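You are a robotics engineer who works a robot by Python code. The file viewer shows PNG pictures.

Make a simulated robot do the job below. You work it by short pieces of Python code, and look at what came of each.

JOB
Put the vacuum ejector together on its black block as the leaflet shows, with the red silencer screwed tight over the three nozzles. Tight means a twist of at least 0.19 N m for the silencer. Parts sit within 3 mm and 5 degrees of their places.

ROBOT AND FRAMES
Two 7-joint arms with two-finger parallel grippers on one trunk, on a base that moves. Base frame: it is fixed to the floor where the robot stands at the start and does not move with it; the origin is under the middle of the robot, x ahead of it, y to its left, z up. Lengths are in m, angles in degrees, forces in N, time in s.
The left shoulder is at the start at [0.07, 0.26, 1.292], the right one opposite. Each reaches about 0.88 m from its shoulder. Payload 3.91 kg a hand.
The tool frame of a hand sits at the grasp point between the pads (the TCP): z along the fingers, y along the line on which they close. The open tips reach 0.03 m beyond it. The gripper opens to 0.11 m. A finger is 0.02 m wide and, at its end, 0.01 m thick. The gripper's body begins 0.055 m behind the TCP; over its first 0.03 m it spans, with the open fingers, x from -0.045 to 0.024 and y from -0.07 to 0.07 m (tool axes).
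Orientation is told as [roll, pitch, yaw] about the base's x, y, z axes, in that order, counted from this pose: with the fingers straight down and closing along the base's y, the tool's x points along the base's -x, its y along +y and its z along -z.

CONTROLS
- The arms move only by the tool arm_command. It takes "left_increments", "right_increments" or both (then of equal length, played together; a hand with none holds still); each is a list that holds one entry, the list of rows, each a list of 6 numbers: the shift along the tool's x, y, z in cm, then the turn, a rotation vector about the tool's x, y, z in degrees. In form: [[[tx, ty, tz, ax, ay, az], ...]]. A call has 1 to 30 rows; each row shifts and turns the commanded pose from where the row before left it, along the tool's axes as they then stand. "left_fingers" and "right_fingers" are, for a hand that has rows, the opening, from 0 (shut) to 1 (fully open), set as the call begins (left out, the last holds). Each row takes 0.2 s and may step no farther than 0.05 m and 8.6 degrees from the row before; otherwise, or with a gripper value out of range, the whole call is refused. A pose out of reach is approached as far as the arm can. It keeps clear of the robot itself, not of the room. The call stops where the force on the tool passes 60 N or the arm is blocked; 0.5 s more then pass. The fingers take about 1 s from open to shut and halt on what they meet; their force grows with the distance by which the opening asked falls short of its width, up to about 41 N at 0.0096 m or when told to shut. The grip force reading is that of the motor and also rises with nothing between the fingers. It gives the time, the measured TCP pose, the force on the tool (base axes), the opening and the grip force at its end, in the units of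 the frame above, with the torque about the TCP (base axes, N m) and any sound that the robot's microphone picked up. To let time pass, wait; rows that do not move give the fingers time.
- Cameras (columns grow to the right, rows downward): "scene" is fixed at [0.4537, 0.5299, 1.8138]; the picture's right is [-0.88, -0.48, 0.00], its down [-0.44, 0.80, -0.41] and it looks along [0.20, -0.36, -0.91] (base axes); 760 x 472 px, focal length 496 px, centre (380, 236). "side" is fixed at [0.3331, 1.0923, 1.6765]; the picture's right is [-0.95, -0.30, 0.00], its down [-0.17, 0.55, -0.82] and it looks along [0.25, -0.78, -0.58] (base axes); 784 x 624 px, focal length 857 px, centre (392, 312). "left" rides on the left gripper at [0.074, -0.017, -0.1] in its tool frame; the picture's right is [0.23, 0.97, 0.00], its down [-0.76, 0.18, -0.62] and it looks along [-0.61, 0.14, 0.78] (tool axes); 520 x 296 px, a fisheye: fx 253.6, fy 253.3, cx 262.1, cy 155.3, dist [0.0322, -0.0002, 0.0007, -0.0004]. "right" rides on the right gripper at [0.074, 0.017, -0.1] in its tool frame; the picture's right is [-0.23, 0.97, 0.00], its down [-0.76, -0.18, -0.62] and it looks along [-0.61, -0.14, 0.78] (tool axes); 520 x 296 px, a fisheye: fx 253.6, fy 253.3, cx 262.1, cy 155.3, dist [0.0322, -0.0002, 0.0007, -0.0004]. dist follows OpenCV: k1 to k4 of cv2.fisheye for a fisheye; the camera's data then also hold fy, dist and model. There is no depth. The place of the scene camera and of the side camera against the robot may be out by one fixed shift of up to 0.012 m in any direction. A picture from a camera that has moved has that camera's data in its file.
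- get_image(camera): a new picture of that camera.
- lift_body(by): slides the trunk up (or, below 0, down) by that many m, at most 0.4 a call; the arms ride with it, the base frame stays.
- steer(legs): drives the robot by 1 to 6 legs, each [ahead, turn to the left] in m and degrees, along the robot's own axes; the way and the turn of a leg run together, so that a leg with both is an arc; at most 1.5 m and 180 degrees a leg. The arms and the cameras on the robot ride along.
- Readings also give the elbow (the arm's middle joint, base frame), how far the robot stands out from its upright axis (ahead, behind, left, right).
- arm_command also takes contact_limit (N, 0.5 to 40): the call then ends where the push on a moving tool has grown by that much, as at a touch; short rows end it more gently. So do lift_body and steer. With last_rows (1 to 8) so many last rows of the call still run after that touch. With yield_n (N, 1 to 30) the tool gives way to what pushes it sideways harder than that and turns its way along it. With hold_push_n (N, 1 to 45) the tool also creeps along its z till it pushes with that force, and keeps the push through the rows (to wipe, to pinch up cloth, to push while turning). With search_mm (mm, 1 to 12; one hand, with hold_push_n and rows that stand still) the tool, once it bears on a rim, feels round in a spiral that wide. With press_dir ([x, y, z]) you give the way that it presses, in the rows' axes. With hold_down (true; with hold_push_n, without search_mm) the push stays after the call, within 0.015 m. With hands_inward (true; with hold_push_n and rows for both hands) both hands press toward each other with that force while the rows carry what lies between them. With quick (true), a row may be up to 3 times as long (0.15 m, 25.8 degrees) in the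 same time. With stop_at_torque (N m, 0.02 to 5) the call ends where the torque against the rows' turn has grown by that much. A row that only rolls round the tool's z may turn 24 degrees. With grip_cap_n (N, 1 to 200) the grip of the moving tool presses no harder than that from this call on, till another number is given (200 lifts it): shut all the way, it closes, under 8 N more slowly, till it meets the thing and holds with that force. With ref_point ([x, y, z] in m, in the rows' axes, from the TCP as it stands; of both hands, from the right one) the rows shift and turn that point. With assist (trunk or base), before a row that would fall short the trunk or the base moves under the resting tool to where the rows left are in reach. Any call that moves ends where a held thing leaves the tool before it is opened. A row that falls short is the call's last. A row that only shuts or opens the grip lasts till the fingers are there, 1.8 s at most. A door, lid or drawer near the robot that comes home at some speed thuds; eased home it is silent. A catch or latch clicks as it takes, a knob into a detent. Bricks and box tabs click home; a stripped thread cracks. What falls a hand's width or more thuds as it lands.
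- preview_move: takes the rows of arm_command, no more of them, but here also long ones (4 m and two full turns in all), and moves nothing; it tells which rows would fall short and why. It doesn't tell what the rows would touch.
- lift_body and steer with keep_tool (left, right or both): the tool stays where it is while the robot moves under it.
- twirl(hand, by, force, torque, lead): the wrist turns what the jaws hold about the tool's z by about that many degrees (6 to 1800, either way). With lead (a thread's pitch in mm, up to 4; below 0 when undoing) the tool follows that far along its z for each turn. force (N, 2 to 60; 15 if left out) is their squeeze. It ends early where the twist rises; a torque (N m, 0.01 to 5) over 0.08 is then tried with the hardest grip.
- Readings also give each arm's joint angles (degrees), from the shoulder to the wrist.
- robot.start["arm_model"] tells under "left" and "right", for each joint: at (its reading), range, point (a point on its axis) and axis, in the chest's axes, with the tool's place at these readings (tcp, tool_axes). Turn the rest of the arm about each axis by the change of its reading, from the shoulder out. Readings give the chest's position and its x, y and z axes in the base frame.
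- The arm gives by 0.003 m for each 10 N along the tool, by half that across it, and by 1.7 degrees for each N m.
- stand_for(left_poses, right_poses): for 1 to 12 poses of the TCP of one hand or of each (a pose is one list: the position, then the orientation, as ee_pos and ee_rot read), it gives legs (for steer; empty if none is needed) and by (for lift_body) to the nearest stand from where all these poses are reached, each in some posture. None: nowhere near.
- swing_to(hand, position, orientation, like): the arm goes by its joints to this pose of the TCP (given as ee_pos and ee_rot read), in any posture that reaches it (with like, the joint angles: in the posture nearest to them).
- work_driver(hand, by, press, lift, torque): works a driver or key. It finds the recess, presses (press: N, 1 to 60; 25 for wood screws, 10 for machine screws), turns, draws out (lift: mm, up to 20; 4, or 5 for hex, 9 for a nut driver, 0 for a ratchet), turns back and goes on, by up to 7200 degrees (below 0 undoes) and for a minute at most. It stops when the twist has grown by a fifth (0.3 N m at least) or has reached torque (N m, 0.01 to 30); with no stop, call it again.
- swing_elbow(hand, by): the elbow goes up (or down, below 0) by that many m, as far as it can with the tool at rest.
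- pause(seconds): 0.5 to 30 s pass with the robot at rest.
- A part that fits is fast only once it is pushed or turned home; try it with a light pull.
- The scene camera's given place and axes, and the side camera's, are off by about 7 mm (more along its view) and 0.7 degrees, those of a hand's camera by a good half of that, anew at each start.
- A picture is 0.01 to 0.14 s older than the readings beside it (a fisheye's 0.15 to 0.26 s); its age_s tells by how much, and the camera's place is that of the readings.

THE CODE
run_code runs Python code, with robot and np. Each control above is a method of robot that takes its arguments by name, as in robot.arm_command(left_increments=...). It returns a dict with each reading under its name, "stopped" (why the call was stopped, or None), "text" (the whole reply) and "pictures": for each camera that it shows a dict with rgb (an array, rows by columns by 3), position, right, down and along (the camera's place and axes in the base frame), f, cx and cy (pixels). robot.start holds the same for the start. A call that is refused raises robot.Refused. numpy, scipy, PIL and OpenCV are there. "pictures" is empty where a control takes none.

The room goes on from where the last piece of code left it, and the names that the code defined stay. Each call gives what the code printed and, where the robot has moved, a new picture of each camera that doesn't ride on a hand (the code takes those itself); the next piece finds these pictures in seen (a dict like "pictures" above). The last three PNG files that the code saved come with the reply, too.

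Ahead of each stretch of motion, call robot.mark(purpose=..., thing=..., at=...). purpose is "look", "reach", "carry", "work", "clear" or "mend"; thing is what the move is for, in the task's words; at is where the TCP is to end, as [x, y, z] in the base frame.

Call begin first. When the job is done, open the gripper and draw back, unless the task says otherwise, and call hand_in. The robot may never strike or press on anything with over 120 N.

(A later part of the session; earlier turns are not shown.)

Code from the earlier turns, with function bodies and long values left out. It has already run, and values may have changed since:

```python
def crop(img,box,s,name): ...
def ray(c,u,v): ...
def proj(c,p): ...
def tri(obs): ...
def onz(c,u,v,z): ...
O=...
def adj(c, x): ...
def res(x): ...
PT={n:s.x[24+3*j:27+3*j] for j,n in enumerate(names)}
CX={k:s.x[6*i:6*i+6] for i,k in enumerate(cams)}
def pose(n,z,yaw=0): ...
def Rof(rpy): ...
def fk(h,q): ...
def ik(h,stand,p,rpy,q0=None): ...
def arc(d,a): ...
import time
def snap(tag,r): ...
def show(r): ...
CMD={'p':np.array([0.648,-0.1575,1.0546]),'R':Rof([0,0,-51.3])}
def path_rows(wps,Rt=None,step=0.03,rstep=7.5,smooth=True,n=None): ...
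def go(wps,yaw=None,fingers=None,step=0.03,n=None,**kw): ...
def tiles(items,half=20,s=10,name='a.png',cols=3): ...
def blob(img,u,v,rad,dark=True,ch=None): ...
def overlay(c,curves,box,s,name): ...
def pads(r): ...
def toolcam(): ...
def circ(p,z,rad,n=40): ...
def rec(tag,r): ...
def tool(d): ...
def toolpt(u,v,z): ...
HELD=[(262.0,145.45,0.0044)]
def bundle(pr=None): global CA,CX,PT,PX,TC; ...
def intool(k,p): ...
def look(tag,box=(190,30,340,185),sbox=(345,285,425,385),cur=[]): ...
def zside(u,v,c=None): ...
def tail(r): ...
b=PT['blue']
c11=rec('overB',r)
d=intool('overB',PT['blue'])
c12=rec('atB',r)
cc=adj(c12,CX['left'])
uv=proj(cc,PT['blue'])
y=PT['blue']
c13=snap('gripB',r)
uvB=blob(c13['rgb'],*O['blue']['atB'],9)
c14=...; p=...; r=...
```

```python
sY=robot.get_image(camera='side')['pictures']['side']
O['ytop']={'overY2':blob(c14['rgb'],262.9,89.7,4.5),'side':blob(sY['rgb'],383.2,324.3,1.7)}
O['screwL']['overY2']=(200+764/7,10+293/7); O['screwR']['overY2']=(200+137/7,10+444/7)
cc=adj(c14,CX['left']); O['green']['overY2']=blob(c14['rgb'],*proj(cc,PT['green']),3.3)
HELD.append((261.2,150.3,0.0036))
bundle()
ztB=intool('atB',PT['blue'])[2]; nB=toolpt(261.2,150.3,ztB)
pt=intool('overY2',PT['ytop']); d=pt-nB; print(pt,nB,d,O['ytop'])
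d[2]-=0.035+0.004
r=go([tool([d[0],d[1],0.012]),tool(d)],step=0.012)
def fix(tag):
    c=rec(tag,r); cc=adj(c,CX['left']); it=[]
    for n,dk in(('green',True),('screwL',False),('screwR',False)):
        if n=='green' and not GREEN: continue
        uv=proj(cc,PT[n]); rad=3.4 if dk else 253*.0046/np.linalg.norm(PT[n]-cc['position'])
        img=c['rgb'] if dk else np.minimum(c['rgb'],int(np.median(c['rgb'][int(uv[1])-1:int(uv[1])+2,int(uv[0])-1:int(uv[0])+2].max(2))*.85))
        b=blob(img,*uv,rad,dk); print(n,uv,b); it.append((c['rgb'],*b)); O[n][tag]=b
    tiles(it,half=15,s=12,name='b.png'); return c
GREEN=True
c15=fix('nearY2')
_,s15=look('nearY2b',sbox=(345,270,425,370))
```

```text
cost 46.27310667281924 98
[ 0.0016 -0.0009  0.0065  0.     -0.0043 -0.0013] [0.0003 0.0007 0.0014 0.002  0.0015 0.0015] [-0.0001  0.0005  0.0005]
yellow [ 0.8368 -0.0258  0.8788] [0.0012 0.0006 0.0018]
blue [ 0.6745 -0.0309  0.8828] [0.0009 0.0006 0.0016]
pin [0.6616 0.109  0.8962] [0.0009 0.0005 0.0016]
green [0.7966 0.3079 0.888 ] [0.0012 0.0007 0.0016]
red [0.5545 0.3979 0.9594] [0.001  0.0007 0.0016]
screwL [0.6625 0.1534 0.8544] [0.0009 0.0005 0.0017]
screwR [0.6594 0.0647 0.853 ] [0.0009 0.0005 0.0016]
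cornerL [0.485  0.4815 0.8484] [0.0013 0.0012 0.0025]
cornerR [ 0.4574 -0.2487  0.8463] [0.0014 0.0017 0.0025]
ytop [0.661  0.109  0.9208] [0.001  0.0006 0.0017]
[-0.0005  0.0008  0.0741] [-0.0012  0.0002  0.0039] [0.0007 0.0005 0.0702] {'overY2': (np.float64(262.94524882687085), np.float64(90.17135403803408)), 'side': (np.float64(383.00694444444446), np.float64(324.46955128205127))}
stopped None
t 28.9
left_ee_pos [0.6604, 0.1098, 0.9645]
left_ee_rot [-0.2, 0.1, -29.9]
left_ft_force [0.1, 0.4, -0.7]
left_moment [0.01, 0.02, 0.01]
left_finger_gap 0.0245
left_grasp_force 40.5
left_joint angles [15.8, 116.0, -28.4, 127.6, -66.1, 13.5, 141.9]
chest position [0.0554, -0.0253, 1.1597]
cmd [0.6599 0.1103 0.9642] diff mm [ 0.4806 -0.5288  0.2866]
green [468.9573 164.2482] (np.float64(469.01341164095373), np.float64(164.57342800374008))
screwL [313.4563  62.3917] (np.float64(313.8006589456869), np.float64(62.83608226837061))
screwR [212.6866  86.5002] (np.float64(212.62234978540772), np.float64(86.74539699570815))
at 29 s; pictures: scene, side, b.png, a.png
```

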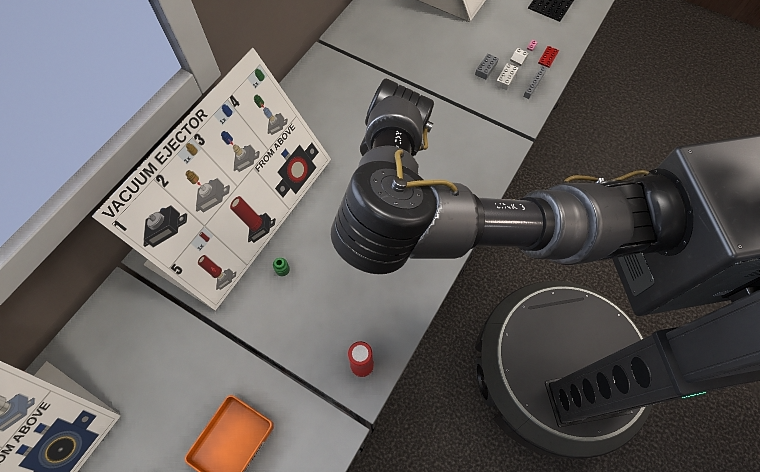

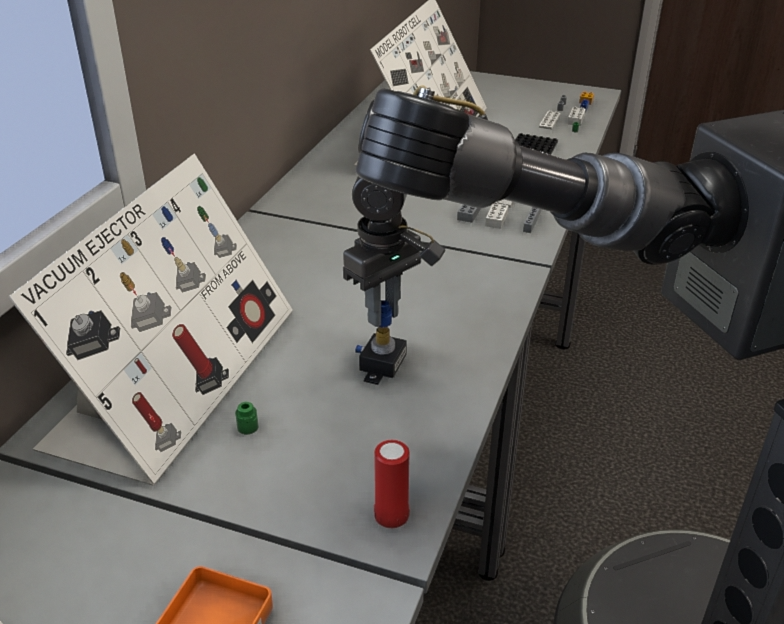

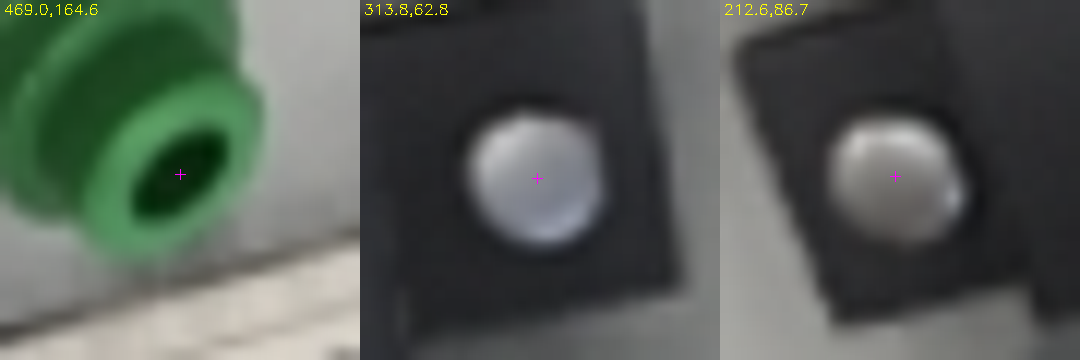

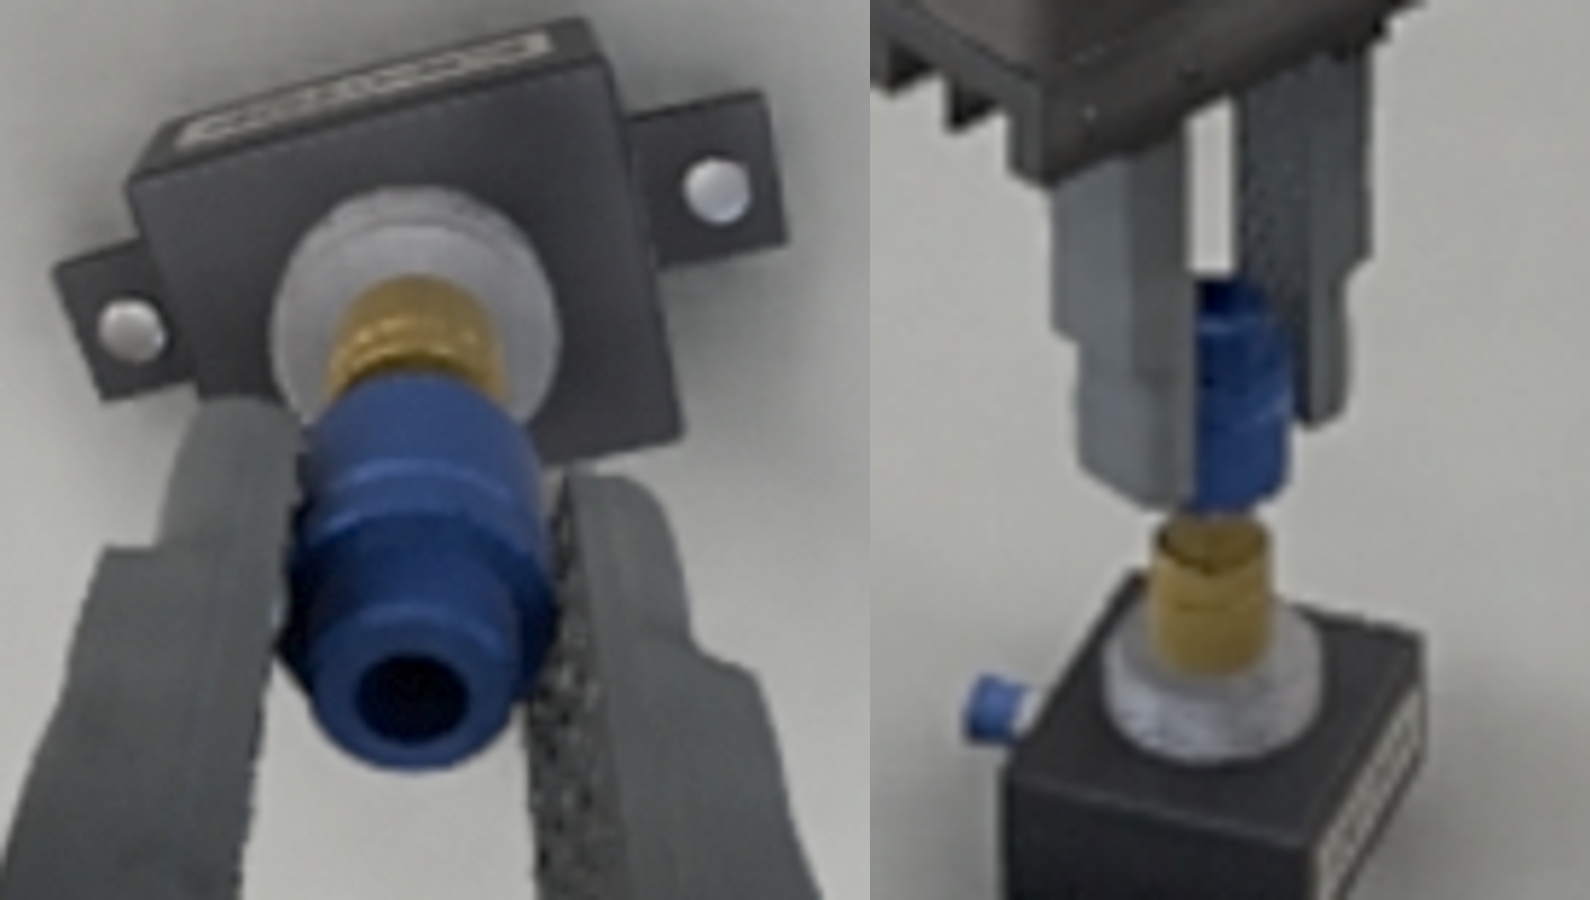

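```python
bundle()
ztB=intool('atB',PT['blue'])[2]; nB=toolpt(261.2,150.3,ztB)
pt=intool('nearY2',PT['ytop']); d=100*(pt-nB); print(d)
if np.hypot(d[0],d[1])<0.25:
    robot.mark(purpose='carry',thing='blue nozzle',at=[0.6605,0.1095,0.95])
    rows=[[d[0]-0.02,d[1],0.1,0,0,0]]+[[0,0,0.2,0,0,0]]*9
    r=robot.arm_command(left_increments=[[[float(v) for v in w] for w in rows]],contact_limit=8); tail(r)
    c16,s16=look('touchB',sbox=(345,270,425,370)); print(blob(c16['rgb'],*uvB,9))
```

```text
cost 46.63400019607053 104
[ 0.0016 -0.0008  0.0065 -0.     -0.0043 -0.0013] [0.0003 0.0007 0.0014 0.002  0.0015 0.0014] [-0.      0.0006  0.0005]
yellow [ 0.837  -0.0259  0.8789] [0.0012 0.0006 0.0018]
blue [ 0.6746 -0.031   0.8829] [0.0009 0.0006 0.0016]
pin [0.6617 0.1089 0.8964] [0.0009 0.0005 0.0016]
green [0.7968 0.3079 0.8882] [0.0012 0.0007 0.0016]
red [0.5547 0.3979 0.9595] [0.001  0.0007 0.0016]
screwL [0.6627 0.1533 0.8546] [0.0009 0.0005 0.0016]
screwR [0.6595 0.0646 0.8531] [0.0009 0.0005 0.0016]
cornerL [0.4852 0.4815 0.8485] [0.0013 0.0012 0.0024]
cornerR [ 0.4575 -0.2487  0.8465] [0.0014 0.0017 0.0025]
ytop [0.6612 0.1089 0.9209] [0.0009 0.0006 0.0016]
[-0.0573 -0.0413  3.9354]
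stopped stopped in row 10 (left hand): the force on the tool changed by as much as was asked; the commanded pose now lies on the row's line, as far along as the tool got
t 31.6
left_ee_pos [0.6606, 0.1092, 0.9509]
left_ee_rot [-0.3, 0.1, -30.0]
left_ft_force [-1.4, 0.0, 2.3]
left_moment [-0.02, 0.03, -0.02]
left_finger_gap 0.0245
left_grasp_force 41.3
left_joint angles [15.0, 114.3, -29.3, 127.1, -65.6, 11.5, 141.5]
chest position [0.0532, -0.0261, 1.1601]
stopped in row 10 (left hand): the force on the tool changed by as much as was asked; the commanded pose now lies on the row's line, as far along as the tool got
[]
(np.float64(261.03752039151715), np.float64(150.18789083741163))
at 32 s; pictures: scene, side, a.png
```

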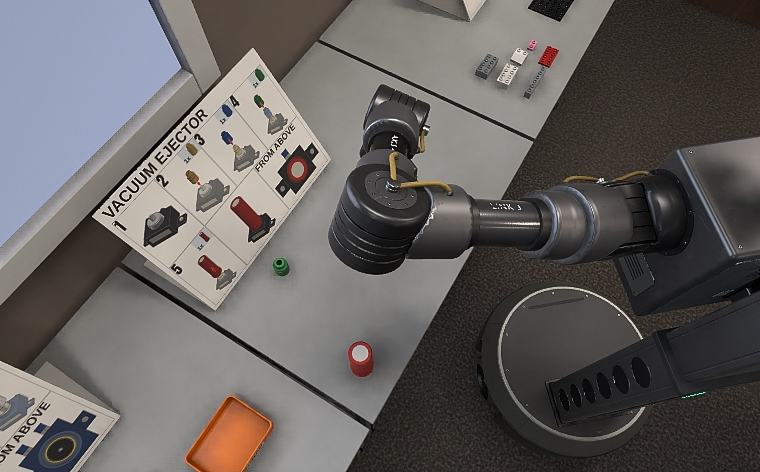

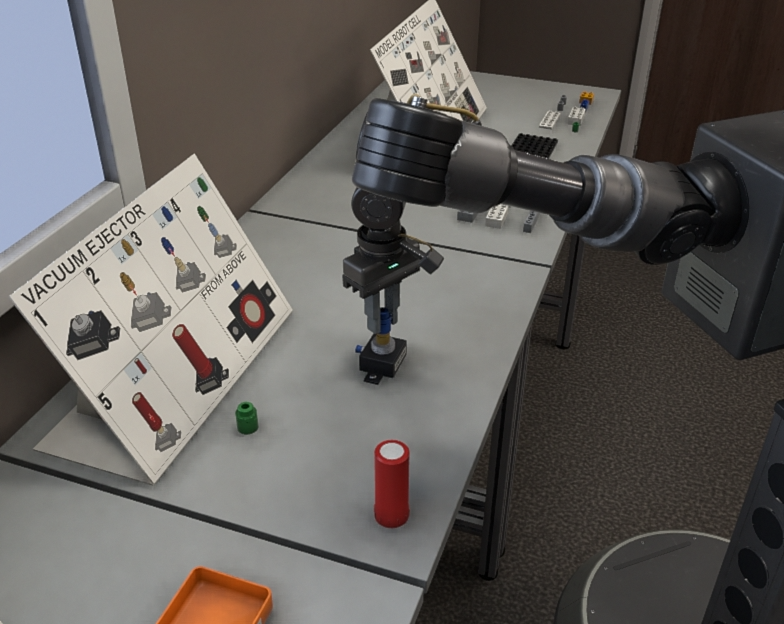

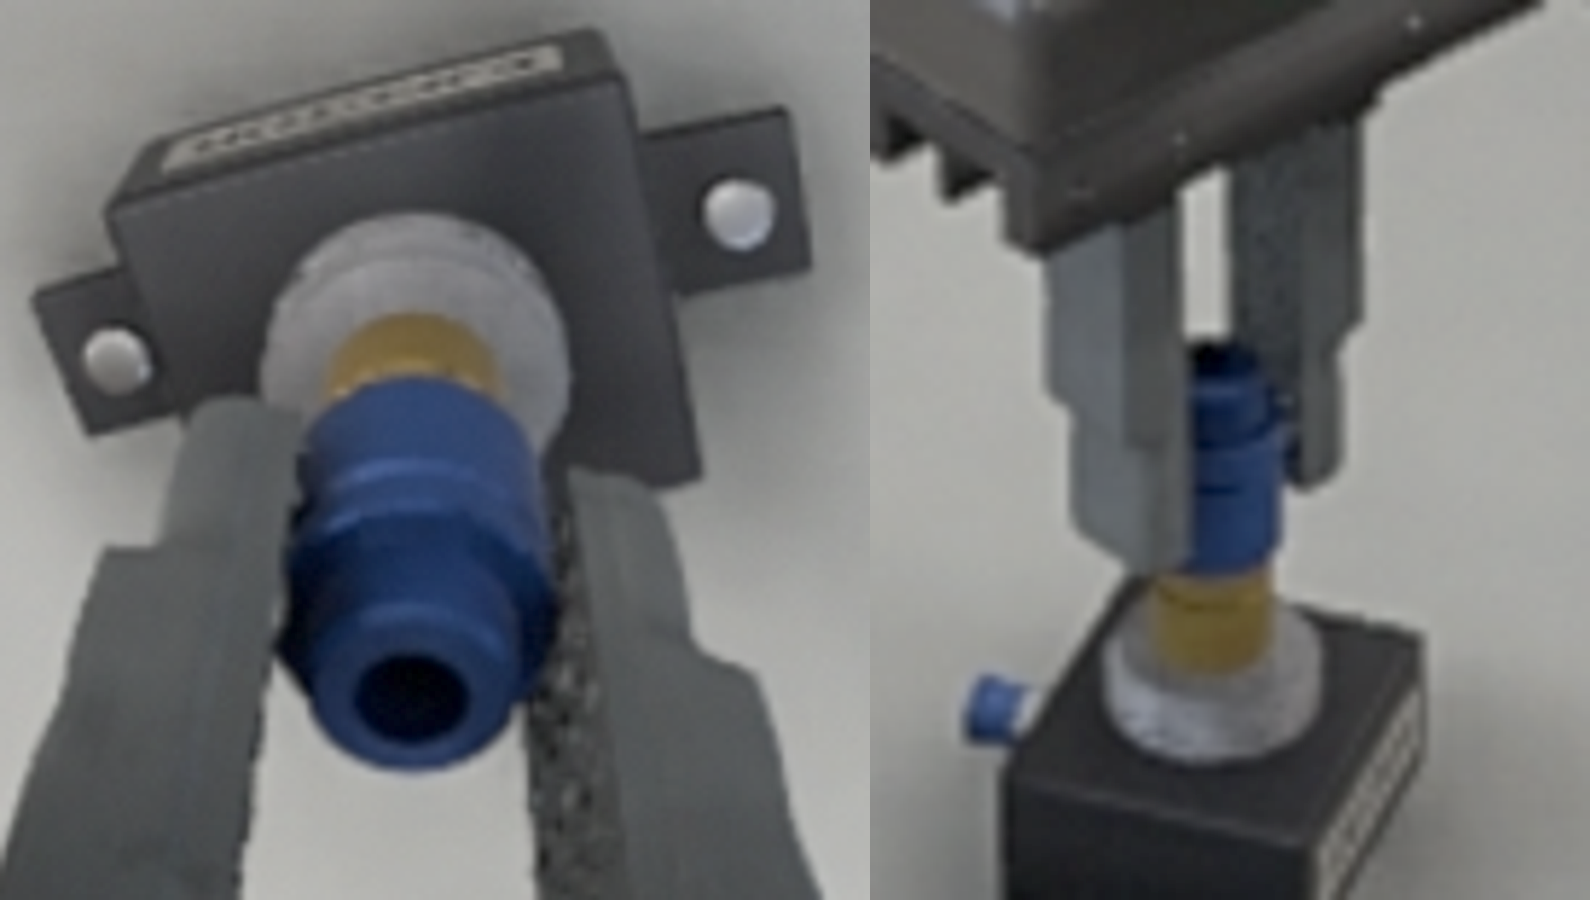

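```python
robot.mark(purpose='work',thing='blue nozzle',at=[0.6606,0.1092,0.9505])
z0=r['left_ee_pos'][2]
r=robot.arm_command(left_increments=[[[0]*6]*3],hold_push_n=12); tail(r)
if abs(r['left_ee_pos'][2]-z0)<0.002:
    robot.mark(purpose='clear',thing='blue nozzle',at=[0.6606,0.1092,0.951])
    r=robot.arm_command(left_increments=[[[0]*6]],left_fingers=0.48); show(r)
    CMD['p']=np.array(r['left_ee_pos'])+[0,0,-0.004]
    p=CMD['p'].copy(); g=PT['green']
    robot.mark(purpose='reach',thing='green nozzle',at=[float(g[0]),float(g[1]),0.887])
    r=go([p+[0,0,0.04],p+[0,0,0.072],[g[0]-0.005,g[1]-0.005,1.0],[g[0],g[1],0.925]])
    c17=rec('overG',r); cc=adj(c17,CX['left'])
    uv=proj(cc,PT['green']); O['green']['overG']=blob(c17['rgb'],*uv,9); print(uv,O['green']['overG'])
    crop(c17['rgb'],(0,0,520,296),2.5,'c.png')
    sB=robot.get_image(camera='side')['pictures']['side']; crop(sB['rgb'],(350,290,420,385),10,'a.png')
```

```text
stopped None
t 32.5
left_ee_pos [0.6604, 0.1091, 0.9509]
left_ee_rot [-0.1, 0.0, -29.9]
left_ft_force [0.1, 1.1, 12.5]
left_moment [0.05, 0.05, 0.0]
left_finger_gap 0.0245
left_grasp_force 41.1
left_joint angles [14.9, 114.2, -29.1, 127.1, -65.7, 11.2, 141.7]
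chest position [0.0527, -0.0261, 1.1603]
: [[0.6245, -0.781, 0.0006], [0.781, 0.6245, 0.001], [-0.0011, -0.0002, 1.0]]
['left_mean force: [0.43, 0.73, 8.42]', 'right_mean force: [0.24, -0.01, 0.14]']
stopped None
t 34.1
left_ee_pos [0.6607, 0.1091, 0.9509]
left_ee_rot [-0.3, 0.2, -30.0]
left_ft_force [0.3, -0.9, -0.2]
left_moment [-0.01, -0.01, 0.05]
left_finger_gap 0.0529
left_grasp_force 0.0
left_joint angles [14.9, 114.3, -29.1, 127.2, -65.8, 11.5, 141.7]
chest position [0.0537, -0.0254, 1.1604]
stopped None
t 37.9
left_ee_pos [0.7973, 0.3057, 0.925]
left_ee_rot [0.0, 0.1, -30.0]
left_ft_force [-0.8, -0.2, -0.8]
left_moment [0.01, 0.01, 0.02]
left_finger_gap 0.0529
left_grasp_force 0.1
left_joint angles [19.1, 112.2, -55.3, 80.0, -58.8, 26.3, 94.7]
chest position [0.0537, -0.0254, 1.1605]
cmd [0.7968 0.3079 0.925 ] diff mm [ 0.5123 -2.1595  0.    ]
[263.984  115.3024] (np.float64(262.61493020266636), np.float64(114.11125351228553))
at 38 s; pictures: scene, side, c.png, a.png
```

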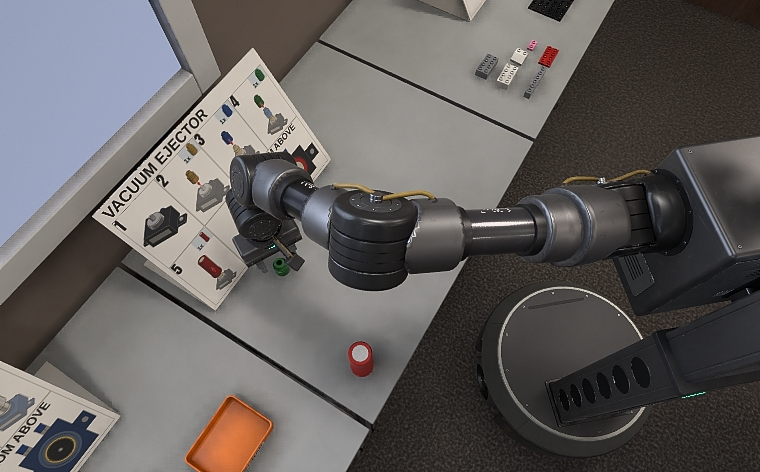

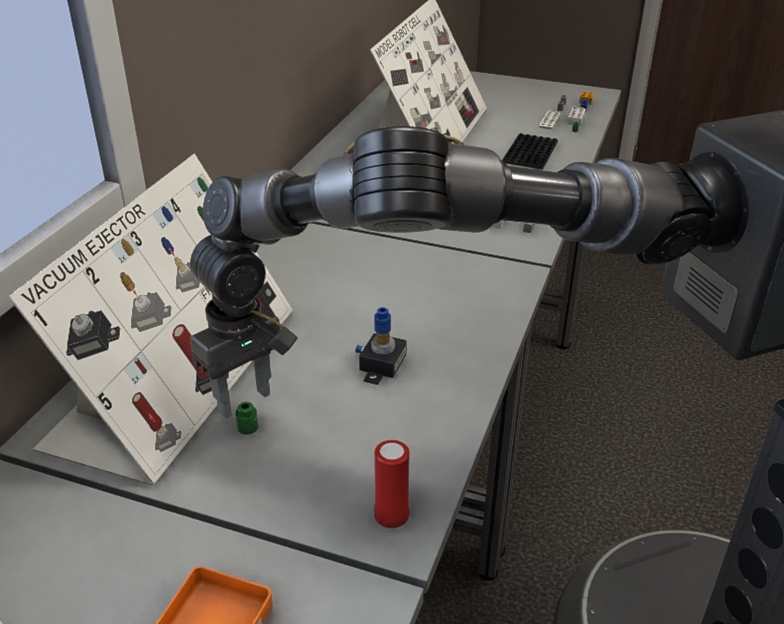

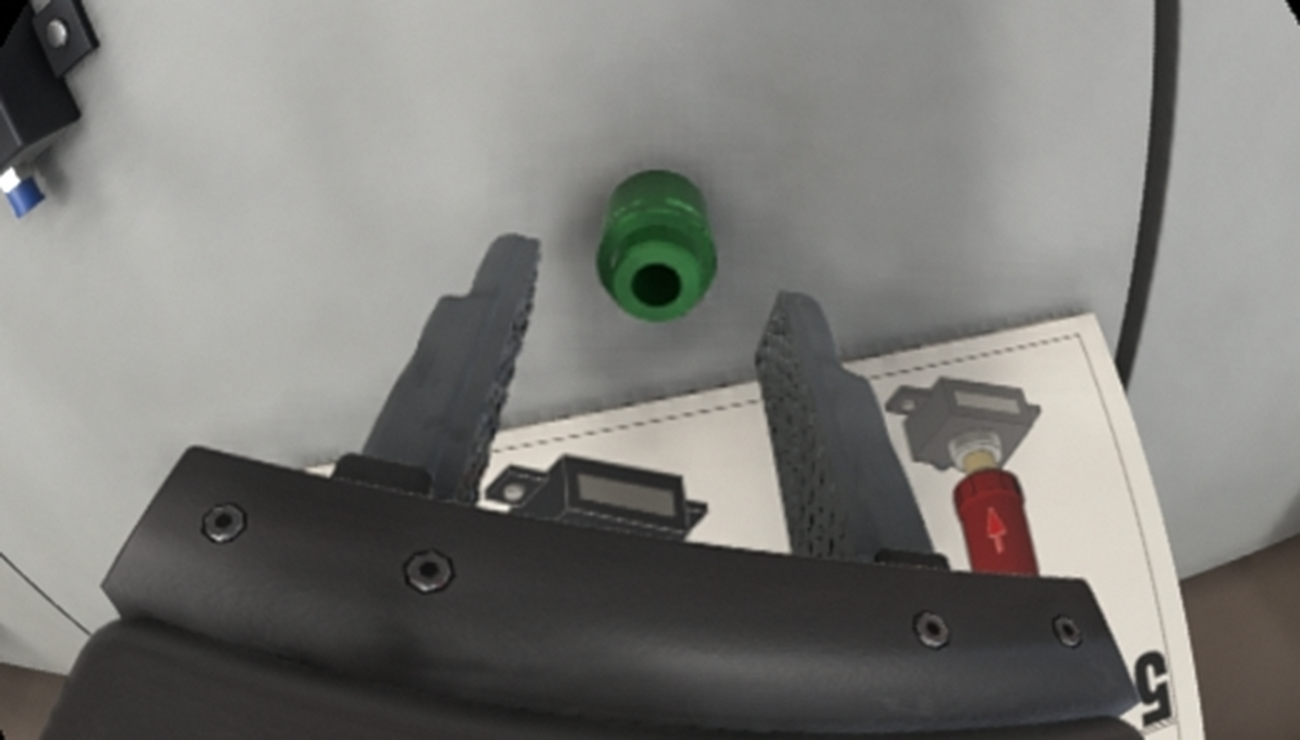

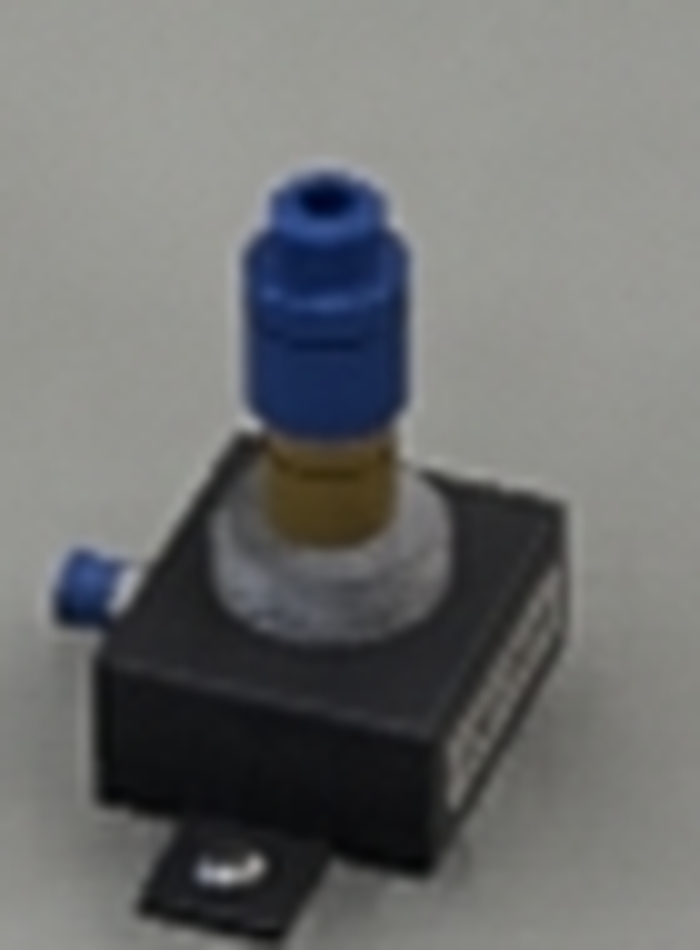

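```python
bS=blob(sB['rgb'],382.6,309.7,2.3); print(bS,zside(*bS))
bundle()
d=intool('overG',PT['green']); print(d)
CMD['p']=np.array(r['left_ee_pos'])
r=go([tool([d[0],d[1]-0.0003,0.014]),tool([d[0],d[1]-0.0003,0.038])],step=0.014)
c18=rec('atG',r); cc=adj(c18,CX['left'])
uv=proj(cc,PT['green']); O['green']['atG']=blob(c18['rgb'],*uv,12); print(uv,O['green']['atG'],toolpt(*O['green']['atG'],r['left_ee_pos'][2]-PT['green'][2]))
y=PT['green']
a=overlay(cc,[circ(y,y[2],.01),circ(y,y[2]-.01,.0145),circ(y,y[2]-.039,.0145)],(190,75,340,185),8,'a.png')
```

```text
(np.float64(382.54853723404256), np.float64(309.98537234042556)) (np.float64(0.9474999999999999), np.float64(-0.06565233922691505))
cost 47.10501862554072 106
[ 0.0016 -0.0008  0.0064  0.0004 -0.0044 -0.0018] [0.0003 0.0007 0.0014 0.0019 0.0015 0.0013] [-0.      0.0006  0.0006]
yellow [ 0.8366 -0.0259  0.8791] [0.0011 0.0006 0.0017]
blue [ 0.6744 -0.031   0.8831] [0.0009 0.0006 0.0016]
pin [0.6614 0.1089 0.8966] [0.0009 0.0005 0.0016]
green [0.7962 0.3076 0.8883] [0.001  0.0006 0.0016]
red [0.5543 0.3976 0.9598] [0.0009 0.0006 0.0016]
screwL [0.6624 0.1532 0.8549] [0.0009 0.0005 0.0016]
screwR [0.6593 0.0646 0.8533] [0.0009 0.0005 0.0016]
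cornerL [0.4849 0.481  0.8489] [0.0012 0.0011 0.0024]
cornerR [ 0.4575 -0.2487  0.8467] [0.0014 0.0017 0.0025]
ytop [0.6608 0.1089 0.9212] [0.0009 0.0006 0.0016]
[0.0006 0.0004 0.0368]
stopped None
t 39.0
left_ee_pos [0.7971, 0.3079, 0.886]
left_ee_rot [0.0, -0.2, -29.9]
left_ft_force [0.2, -0.2, -0.7]
left_moment [-0.01, 0.0, 0.0]
left_finger_gap 0.0529
left_grasp_force 0.0
left_joint angles [20.6, 108.6, -59.5, 79.1, -55.3, 23.8, 95.4]
chest position [0.054, -0.0253, 1.1605]
cmd [0.7968 0.3061 0.887 ] diff mm [ 0.2979  1.7852 -1.    ]
[257.4871 156.1047] (np.float64(260.006694569382), np.float64(154.5105572213893)) [ 0.0011 -0.0008 -0.0023]
at 39 s; pictures: scene, side, a.png
```

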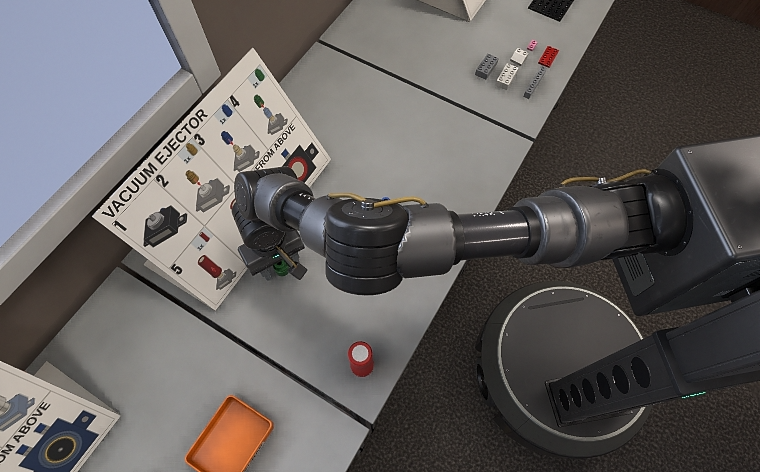

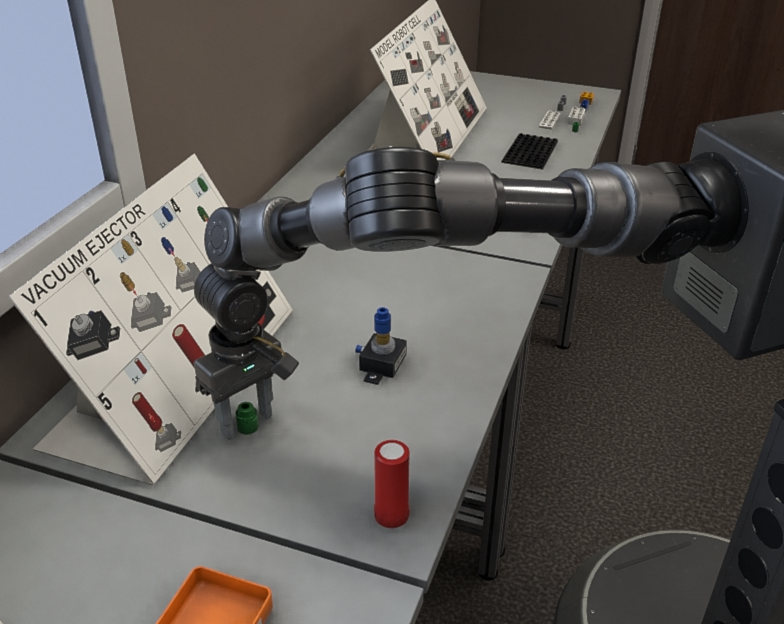

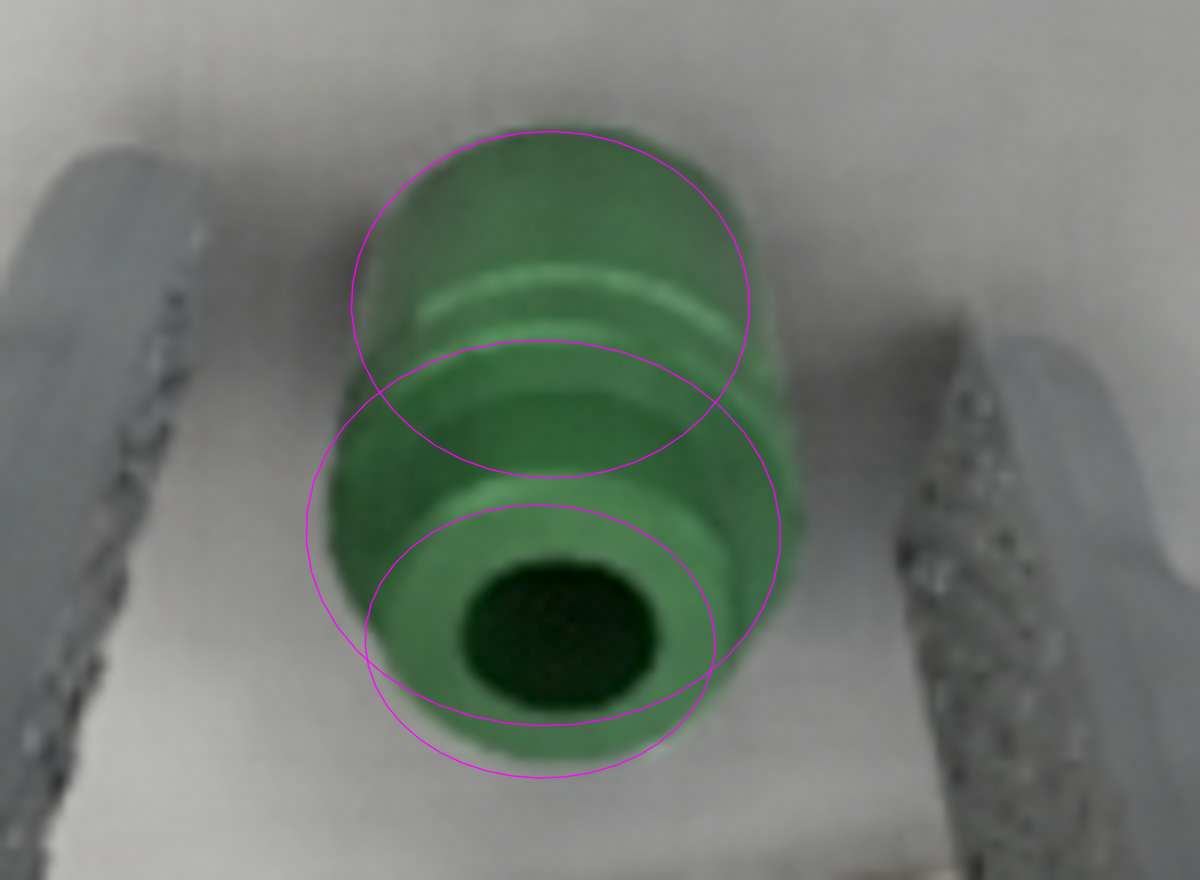

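```python
r=robot.arm_command(left_increments=[[[0]*6]],left_fingers=0.0); show(r)
time.sleep(.3); c19=snap('gripG',r); uvG=blob(c19['rgb'],*O['green']['atG'],12); print(uvG)
GREEN=False
if 0.025<r['left_finger_gap']<0.031:
    ztG=-0.002; nG=toolpt(*uvG,ztG); print('nG',nG)
    tgt=np.r_[PT['pin'][:2],0]-CMD['R']@[nG[0],nG[1],0]
    btop=0.9477
    robot.mark(purpose='carry',thing='green nozzle',at=[float(tgt[0]),float(tgt[1]),0.975])
    CMD['p']=np.array(r['left_ee_pos']); p=CMD['p'].copy()
    r=go([p+[0,0,0.06],[0.765,0.26,1.02],[tgt[0]+0.012,tgt[1]+0.018,1.035],[tgt[0],tgt[1],1.012]])
    c20=fix('overB2'); print(blob(c20['rgb'],*uvG,12))
    overlay(adj(c20,CX['left']),[circ(PT['pin'],btop,.0085),circ(PT['pin'],btop-.0095,.0127)],(200,10,330,180),6,'a.png')
```

```text
stopped None
t 39.7
left_ee_pos [0.7966, 0.3082, 0.8851]
left_ee_rot [0.0, -0.1, -29.9]
left_ft_force [-0.2, 0.5, 0.0]
left_moment [0.0, -0.01, 0.02]
left_finger_gap 0.0287
left_grasp_force 41.4
left_joint angles [20.6, 108.6, -59.8, 79.1, -55.1, 23.9, 95.3]
chest position [0.0537, -0.0254, 1.1605]
(np.float64(261.1870401439198), np.float64(157.5217951568564))
nG [-0.0008  0.0002 -0.002 ]
stopped None
t 43.1
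left_ee_pos [0.6619, 0.1097, 1.0119]
left_ee_rot [-0.1, 0.0, -29.9]
left_ft_force [-0.4, -0.2, -1.1]
left_moment [0.01, -0.02, -0.02]
left_finger_gap 0.0286
left_grasp_force 41.2
left_joint angles [16.8, 121.0, -23.3, 126.9, -68.5, 20.9, 141.5]
chest position [0.0529, -0.0256, 1.1591]
cmd [0.6606 0.1091 1.012 ] diff mm [ 1.2662  0.5792 -0.1   ]
screwL [304.2642  45.3351] (np.float64(303.85068292413183), np.float64(45.39389792081398))
screwR [219.7129  65.9696] (np.float64(219.5838975808572), np.float64(65.64786024191427))
(np.float64(261.1467945604662), np.float64(157.48796948356807))
at 43 s; pictures: scene, side, b.png, a.png
```

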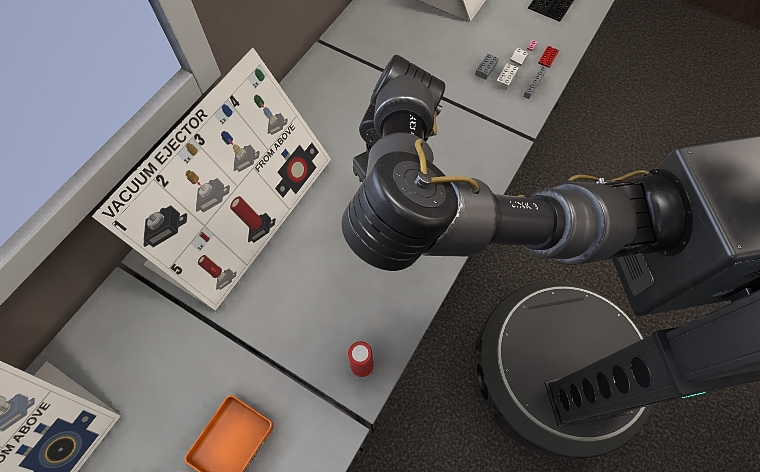

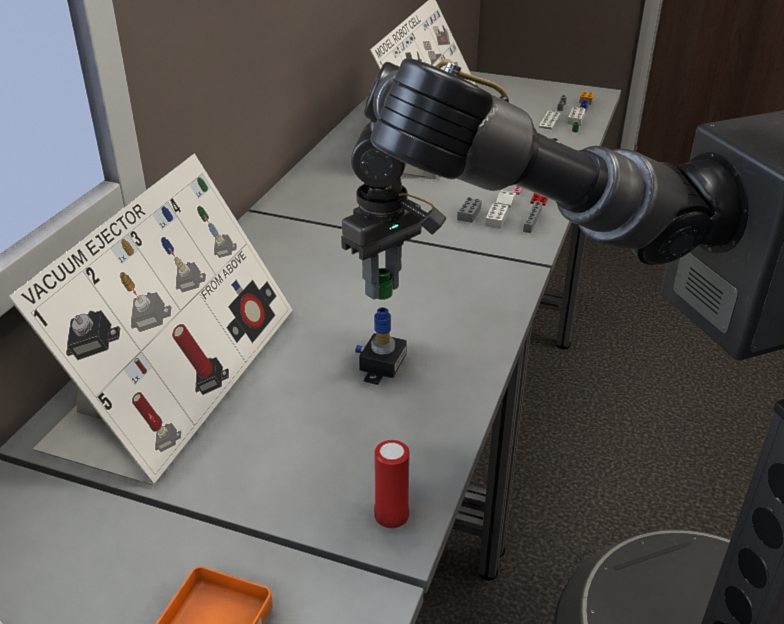

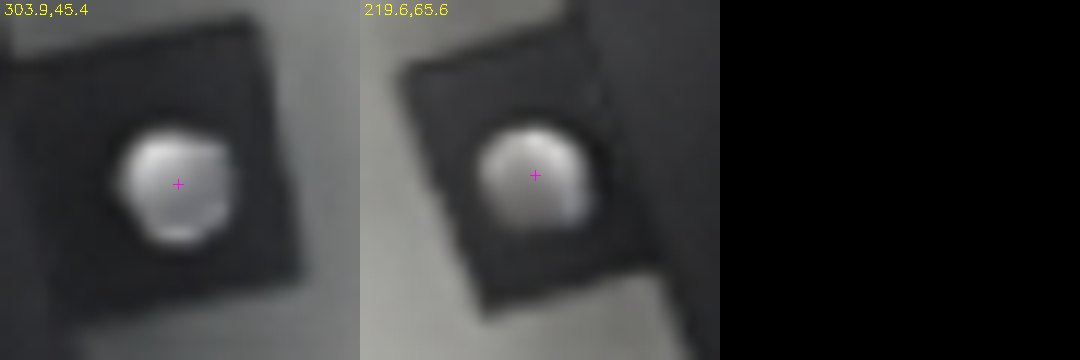

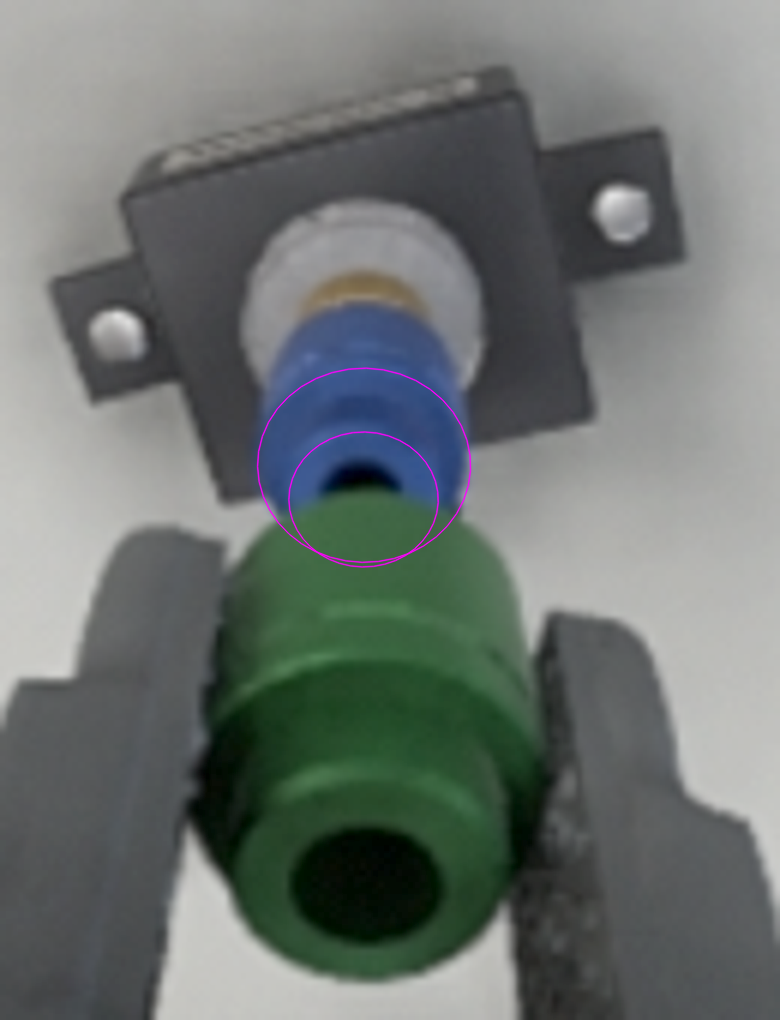

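```python
import io,contextlib
def qb():
    with contextlib.redirect_stdout(io.StringIO()): bundle()
HELD.append((261.15,157.5,-0.002)); qb()
ztG=intool('atG',PT['green'])[2]-0.0005; nG=toolpt(*uvG,ztG)
bt=np.r_[PT['pin'][:2],PT['pin'][2]+0.0511]
pt=intool('overB2',bt); d=pt-nG; print(pt,nG,d)
d[2]-=0.039+0.004
r=go([tool([d[0],d[1],0.009]),tool(d)],step=0.011)
c21=fix('nearB2'); qb()
bt=np.r_[PT['pin'][:2],PT['pin'][2]+0.0511]; nG=toolpt(*uvG,intool('atG',PT['green'])[2]-0.0005)
print(intool('nearB2',bt)-nG)
_,s21=look('nearB2b',sbox=(345,260,425,360))
```

```text
[ 0.0002 -0.0013  0.0663] [-0.0002 -0.     -0.0028] [ 0.0004 -0.0013  0.0692]
stopped None
t 44.4
left_ee_pos [0.6592, 0.1086, 0.9867]
left_ee_rot [0.0, 0.0, -30.0]
left_ft_force [0.1, 0.6, -0.6]
left_moment [0.01, 0.04, 0.0]
left_finger_gap 0.0286
left_grasp_force 40.8
left_joint angles [16.5, 118.1, -25.8, 127.9, -67.5, 16.7, 142.3]
chest position [0.0526, -0.0253, 1.1591]
cmd [0.6597 0.1082 0.9858] diff mm [-0.4599  0.3884  0.8545]
screwL [310.4393  54.9148] (np.float64(310.81690758293837), np.float64(55.465509478672985))
screwR [217.514   77.3005] (np.float64(217.7426899808958), np.float64(77.35781946508172))
[-0.0015  0.0011  0.0412]
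at 44 s; pictures: scene, side, b.png, a.png
```

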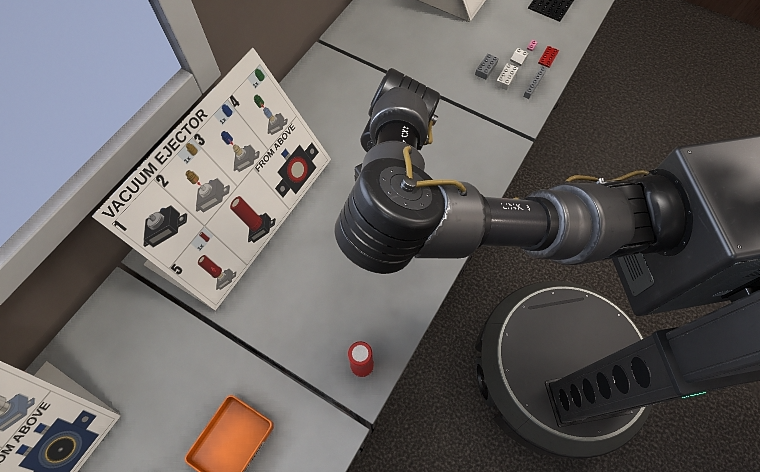

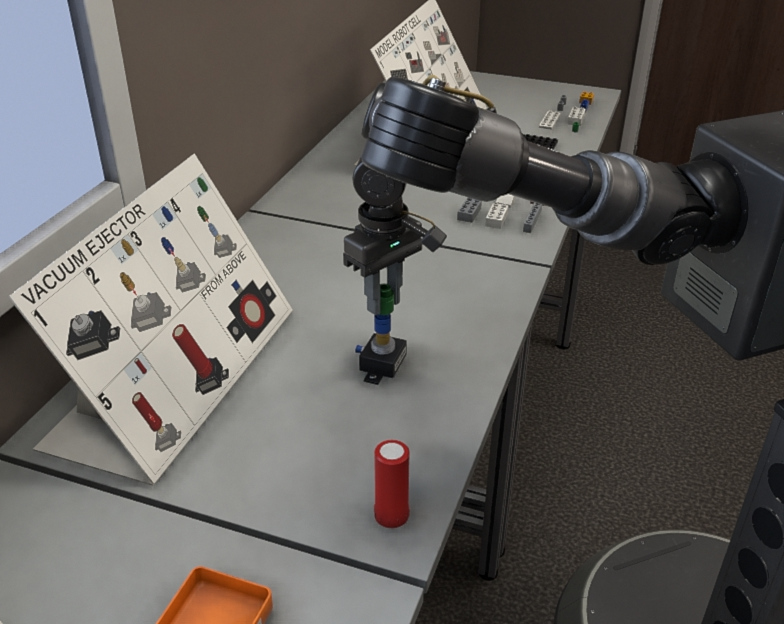

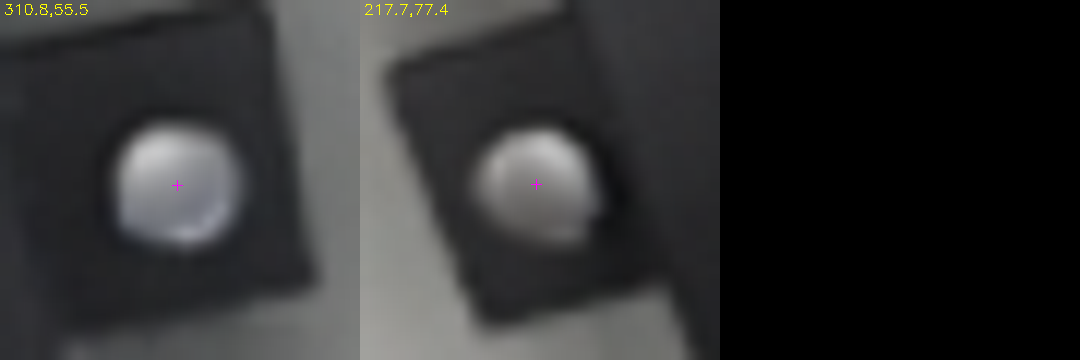

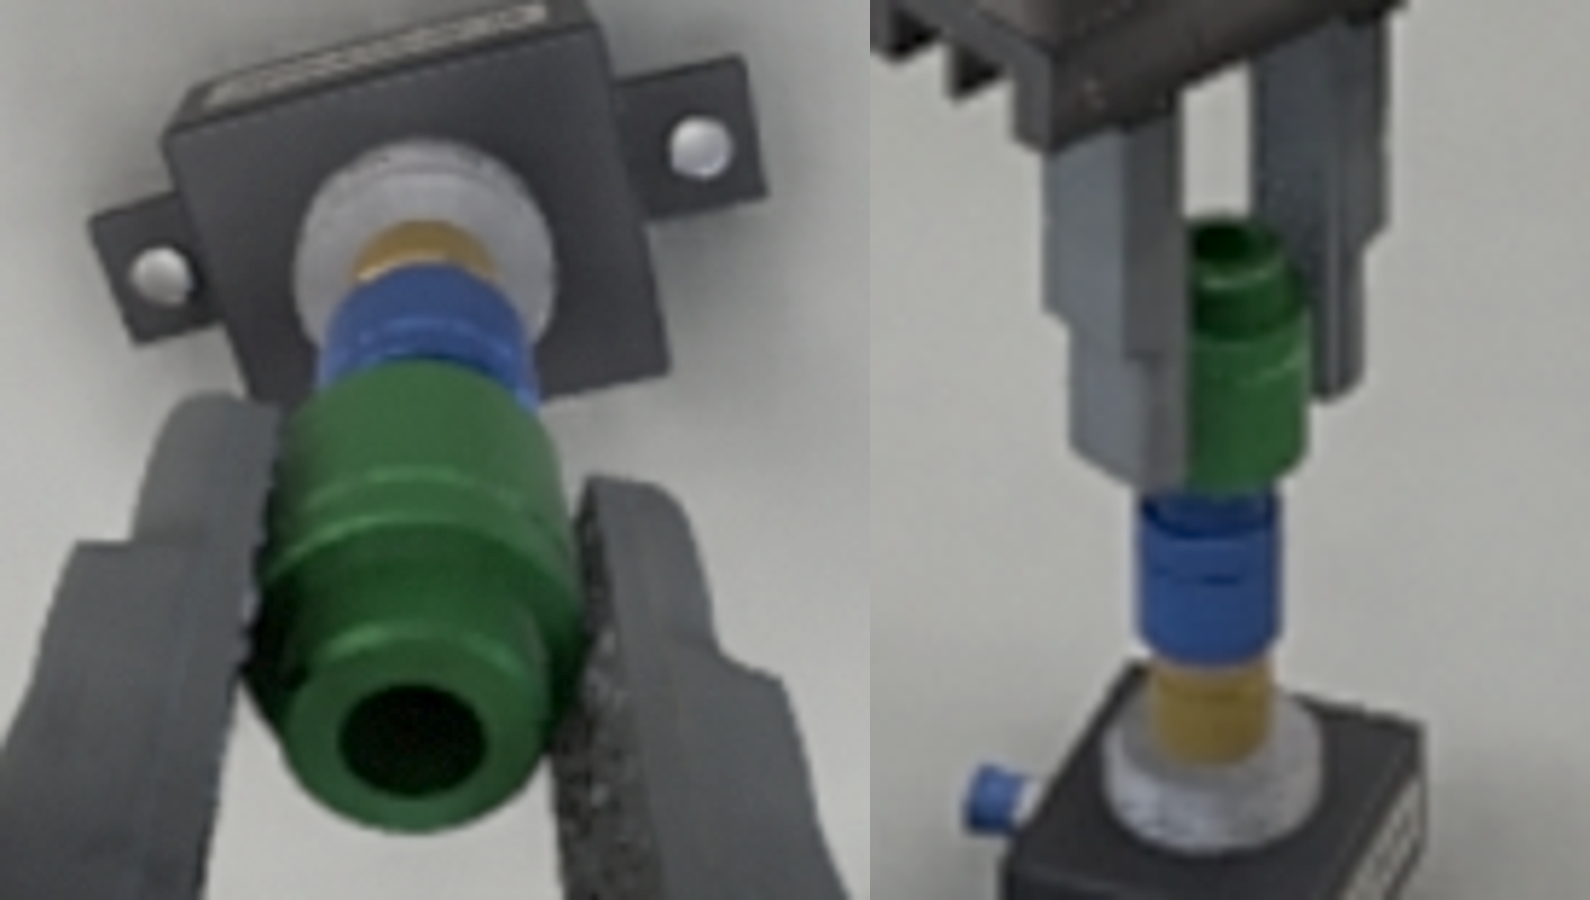

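```python
robot.mark(purpose='carry',thing='green nozzle',at=[0.661,0.109,0.975])
rows=[[-0.16,0.11,0.03,0,0,0],[0,0,0.1,0,0,0]]+[[0,0,0.2,0,0,0]]*8
r=robot.arm_command(left_increments=[rows],contact_limit=7); tail(r)
c22,s22=look('touchG',sbox=(345,260,425,360)); print(blob(c22['rgb'],*uvG,12))
```

```text
stopped stopped in row 10 (left hand): the force on the tool changed by as much as was asked; the commanded pose now lies on the row's line, as far along as the tool got
t 47.0
left_ee_pos [0.6601, 0.109, 0.9763]
left_ee_rot [0.0, -0.1, -30.0]
left_ft_force [0.5, 0.9, 0.8]
left_moment [0.02, -0.01, 0.01]
left_finger_gap 0.0286
left_grasp_force 41.2
left_joint angles [15.9, 116.7, -26.5, 127.6, -67.2, 14.9, 142.1]
chest position [0.0538, -0.0255, 1.1588]
stopped in row 10 (left hand): the force on the tool changed by as much as was asked; the commanded pose now lies on the row's line, as far along as the tool got
[]
(np.float64(261.16801618405555), np.float64(157.51298836453722))
at 47 s; pictures: scene, side, a.png
```

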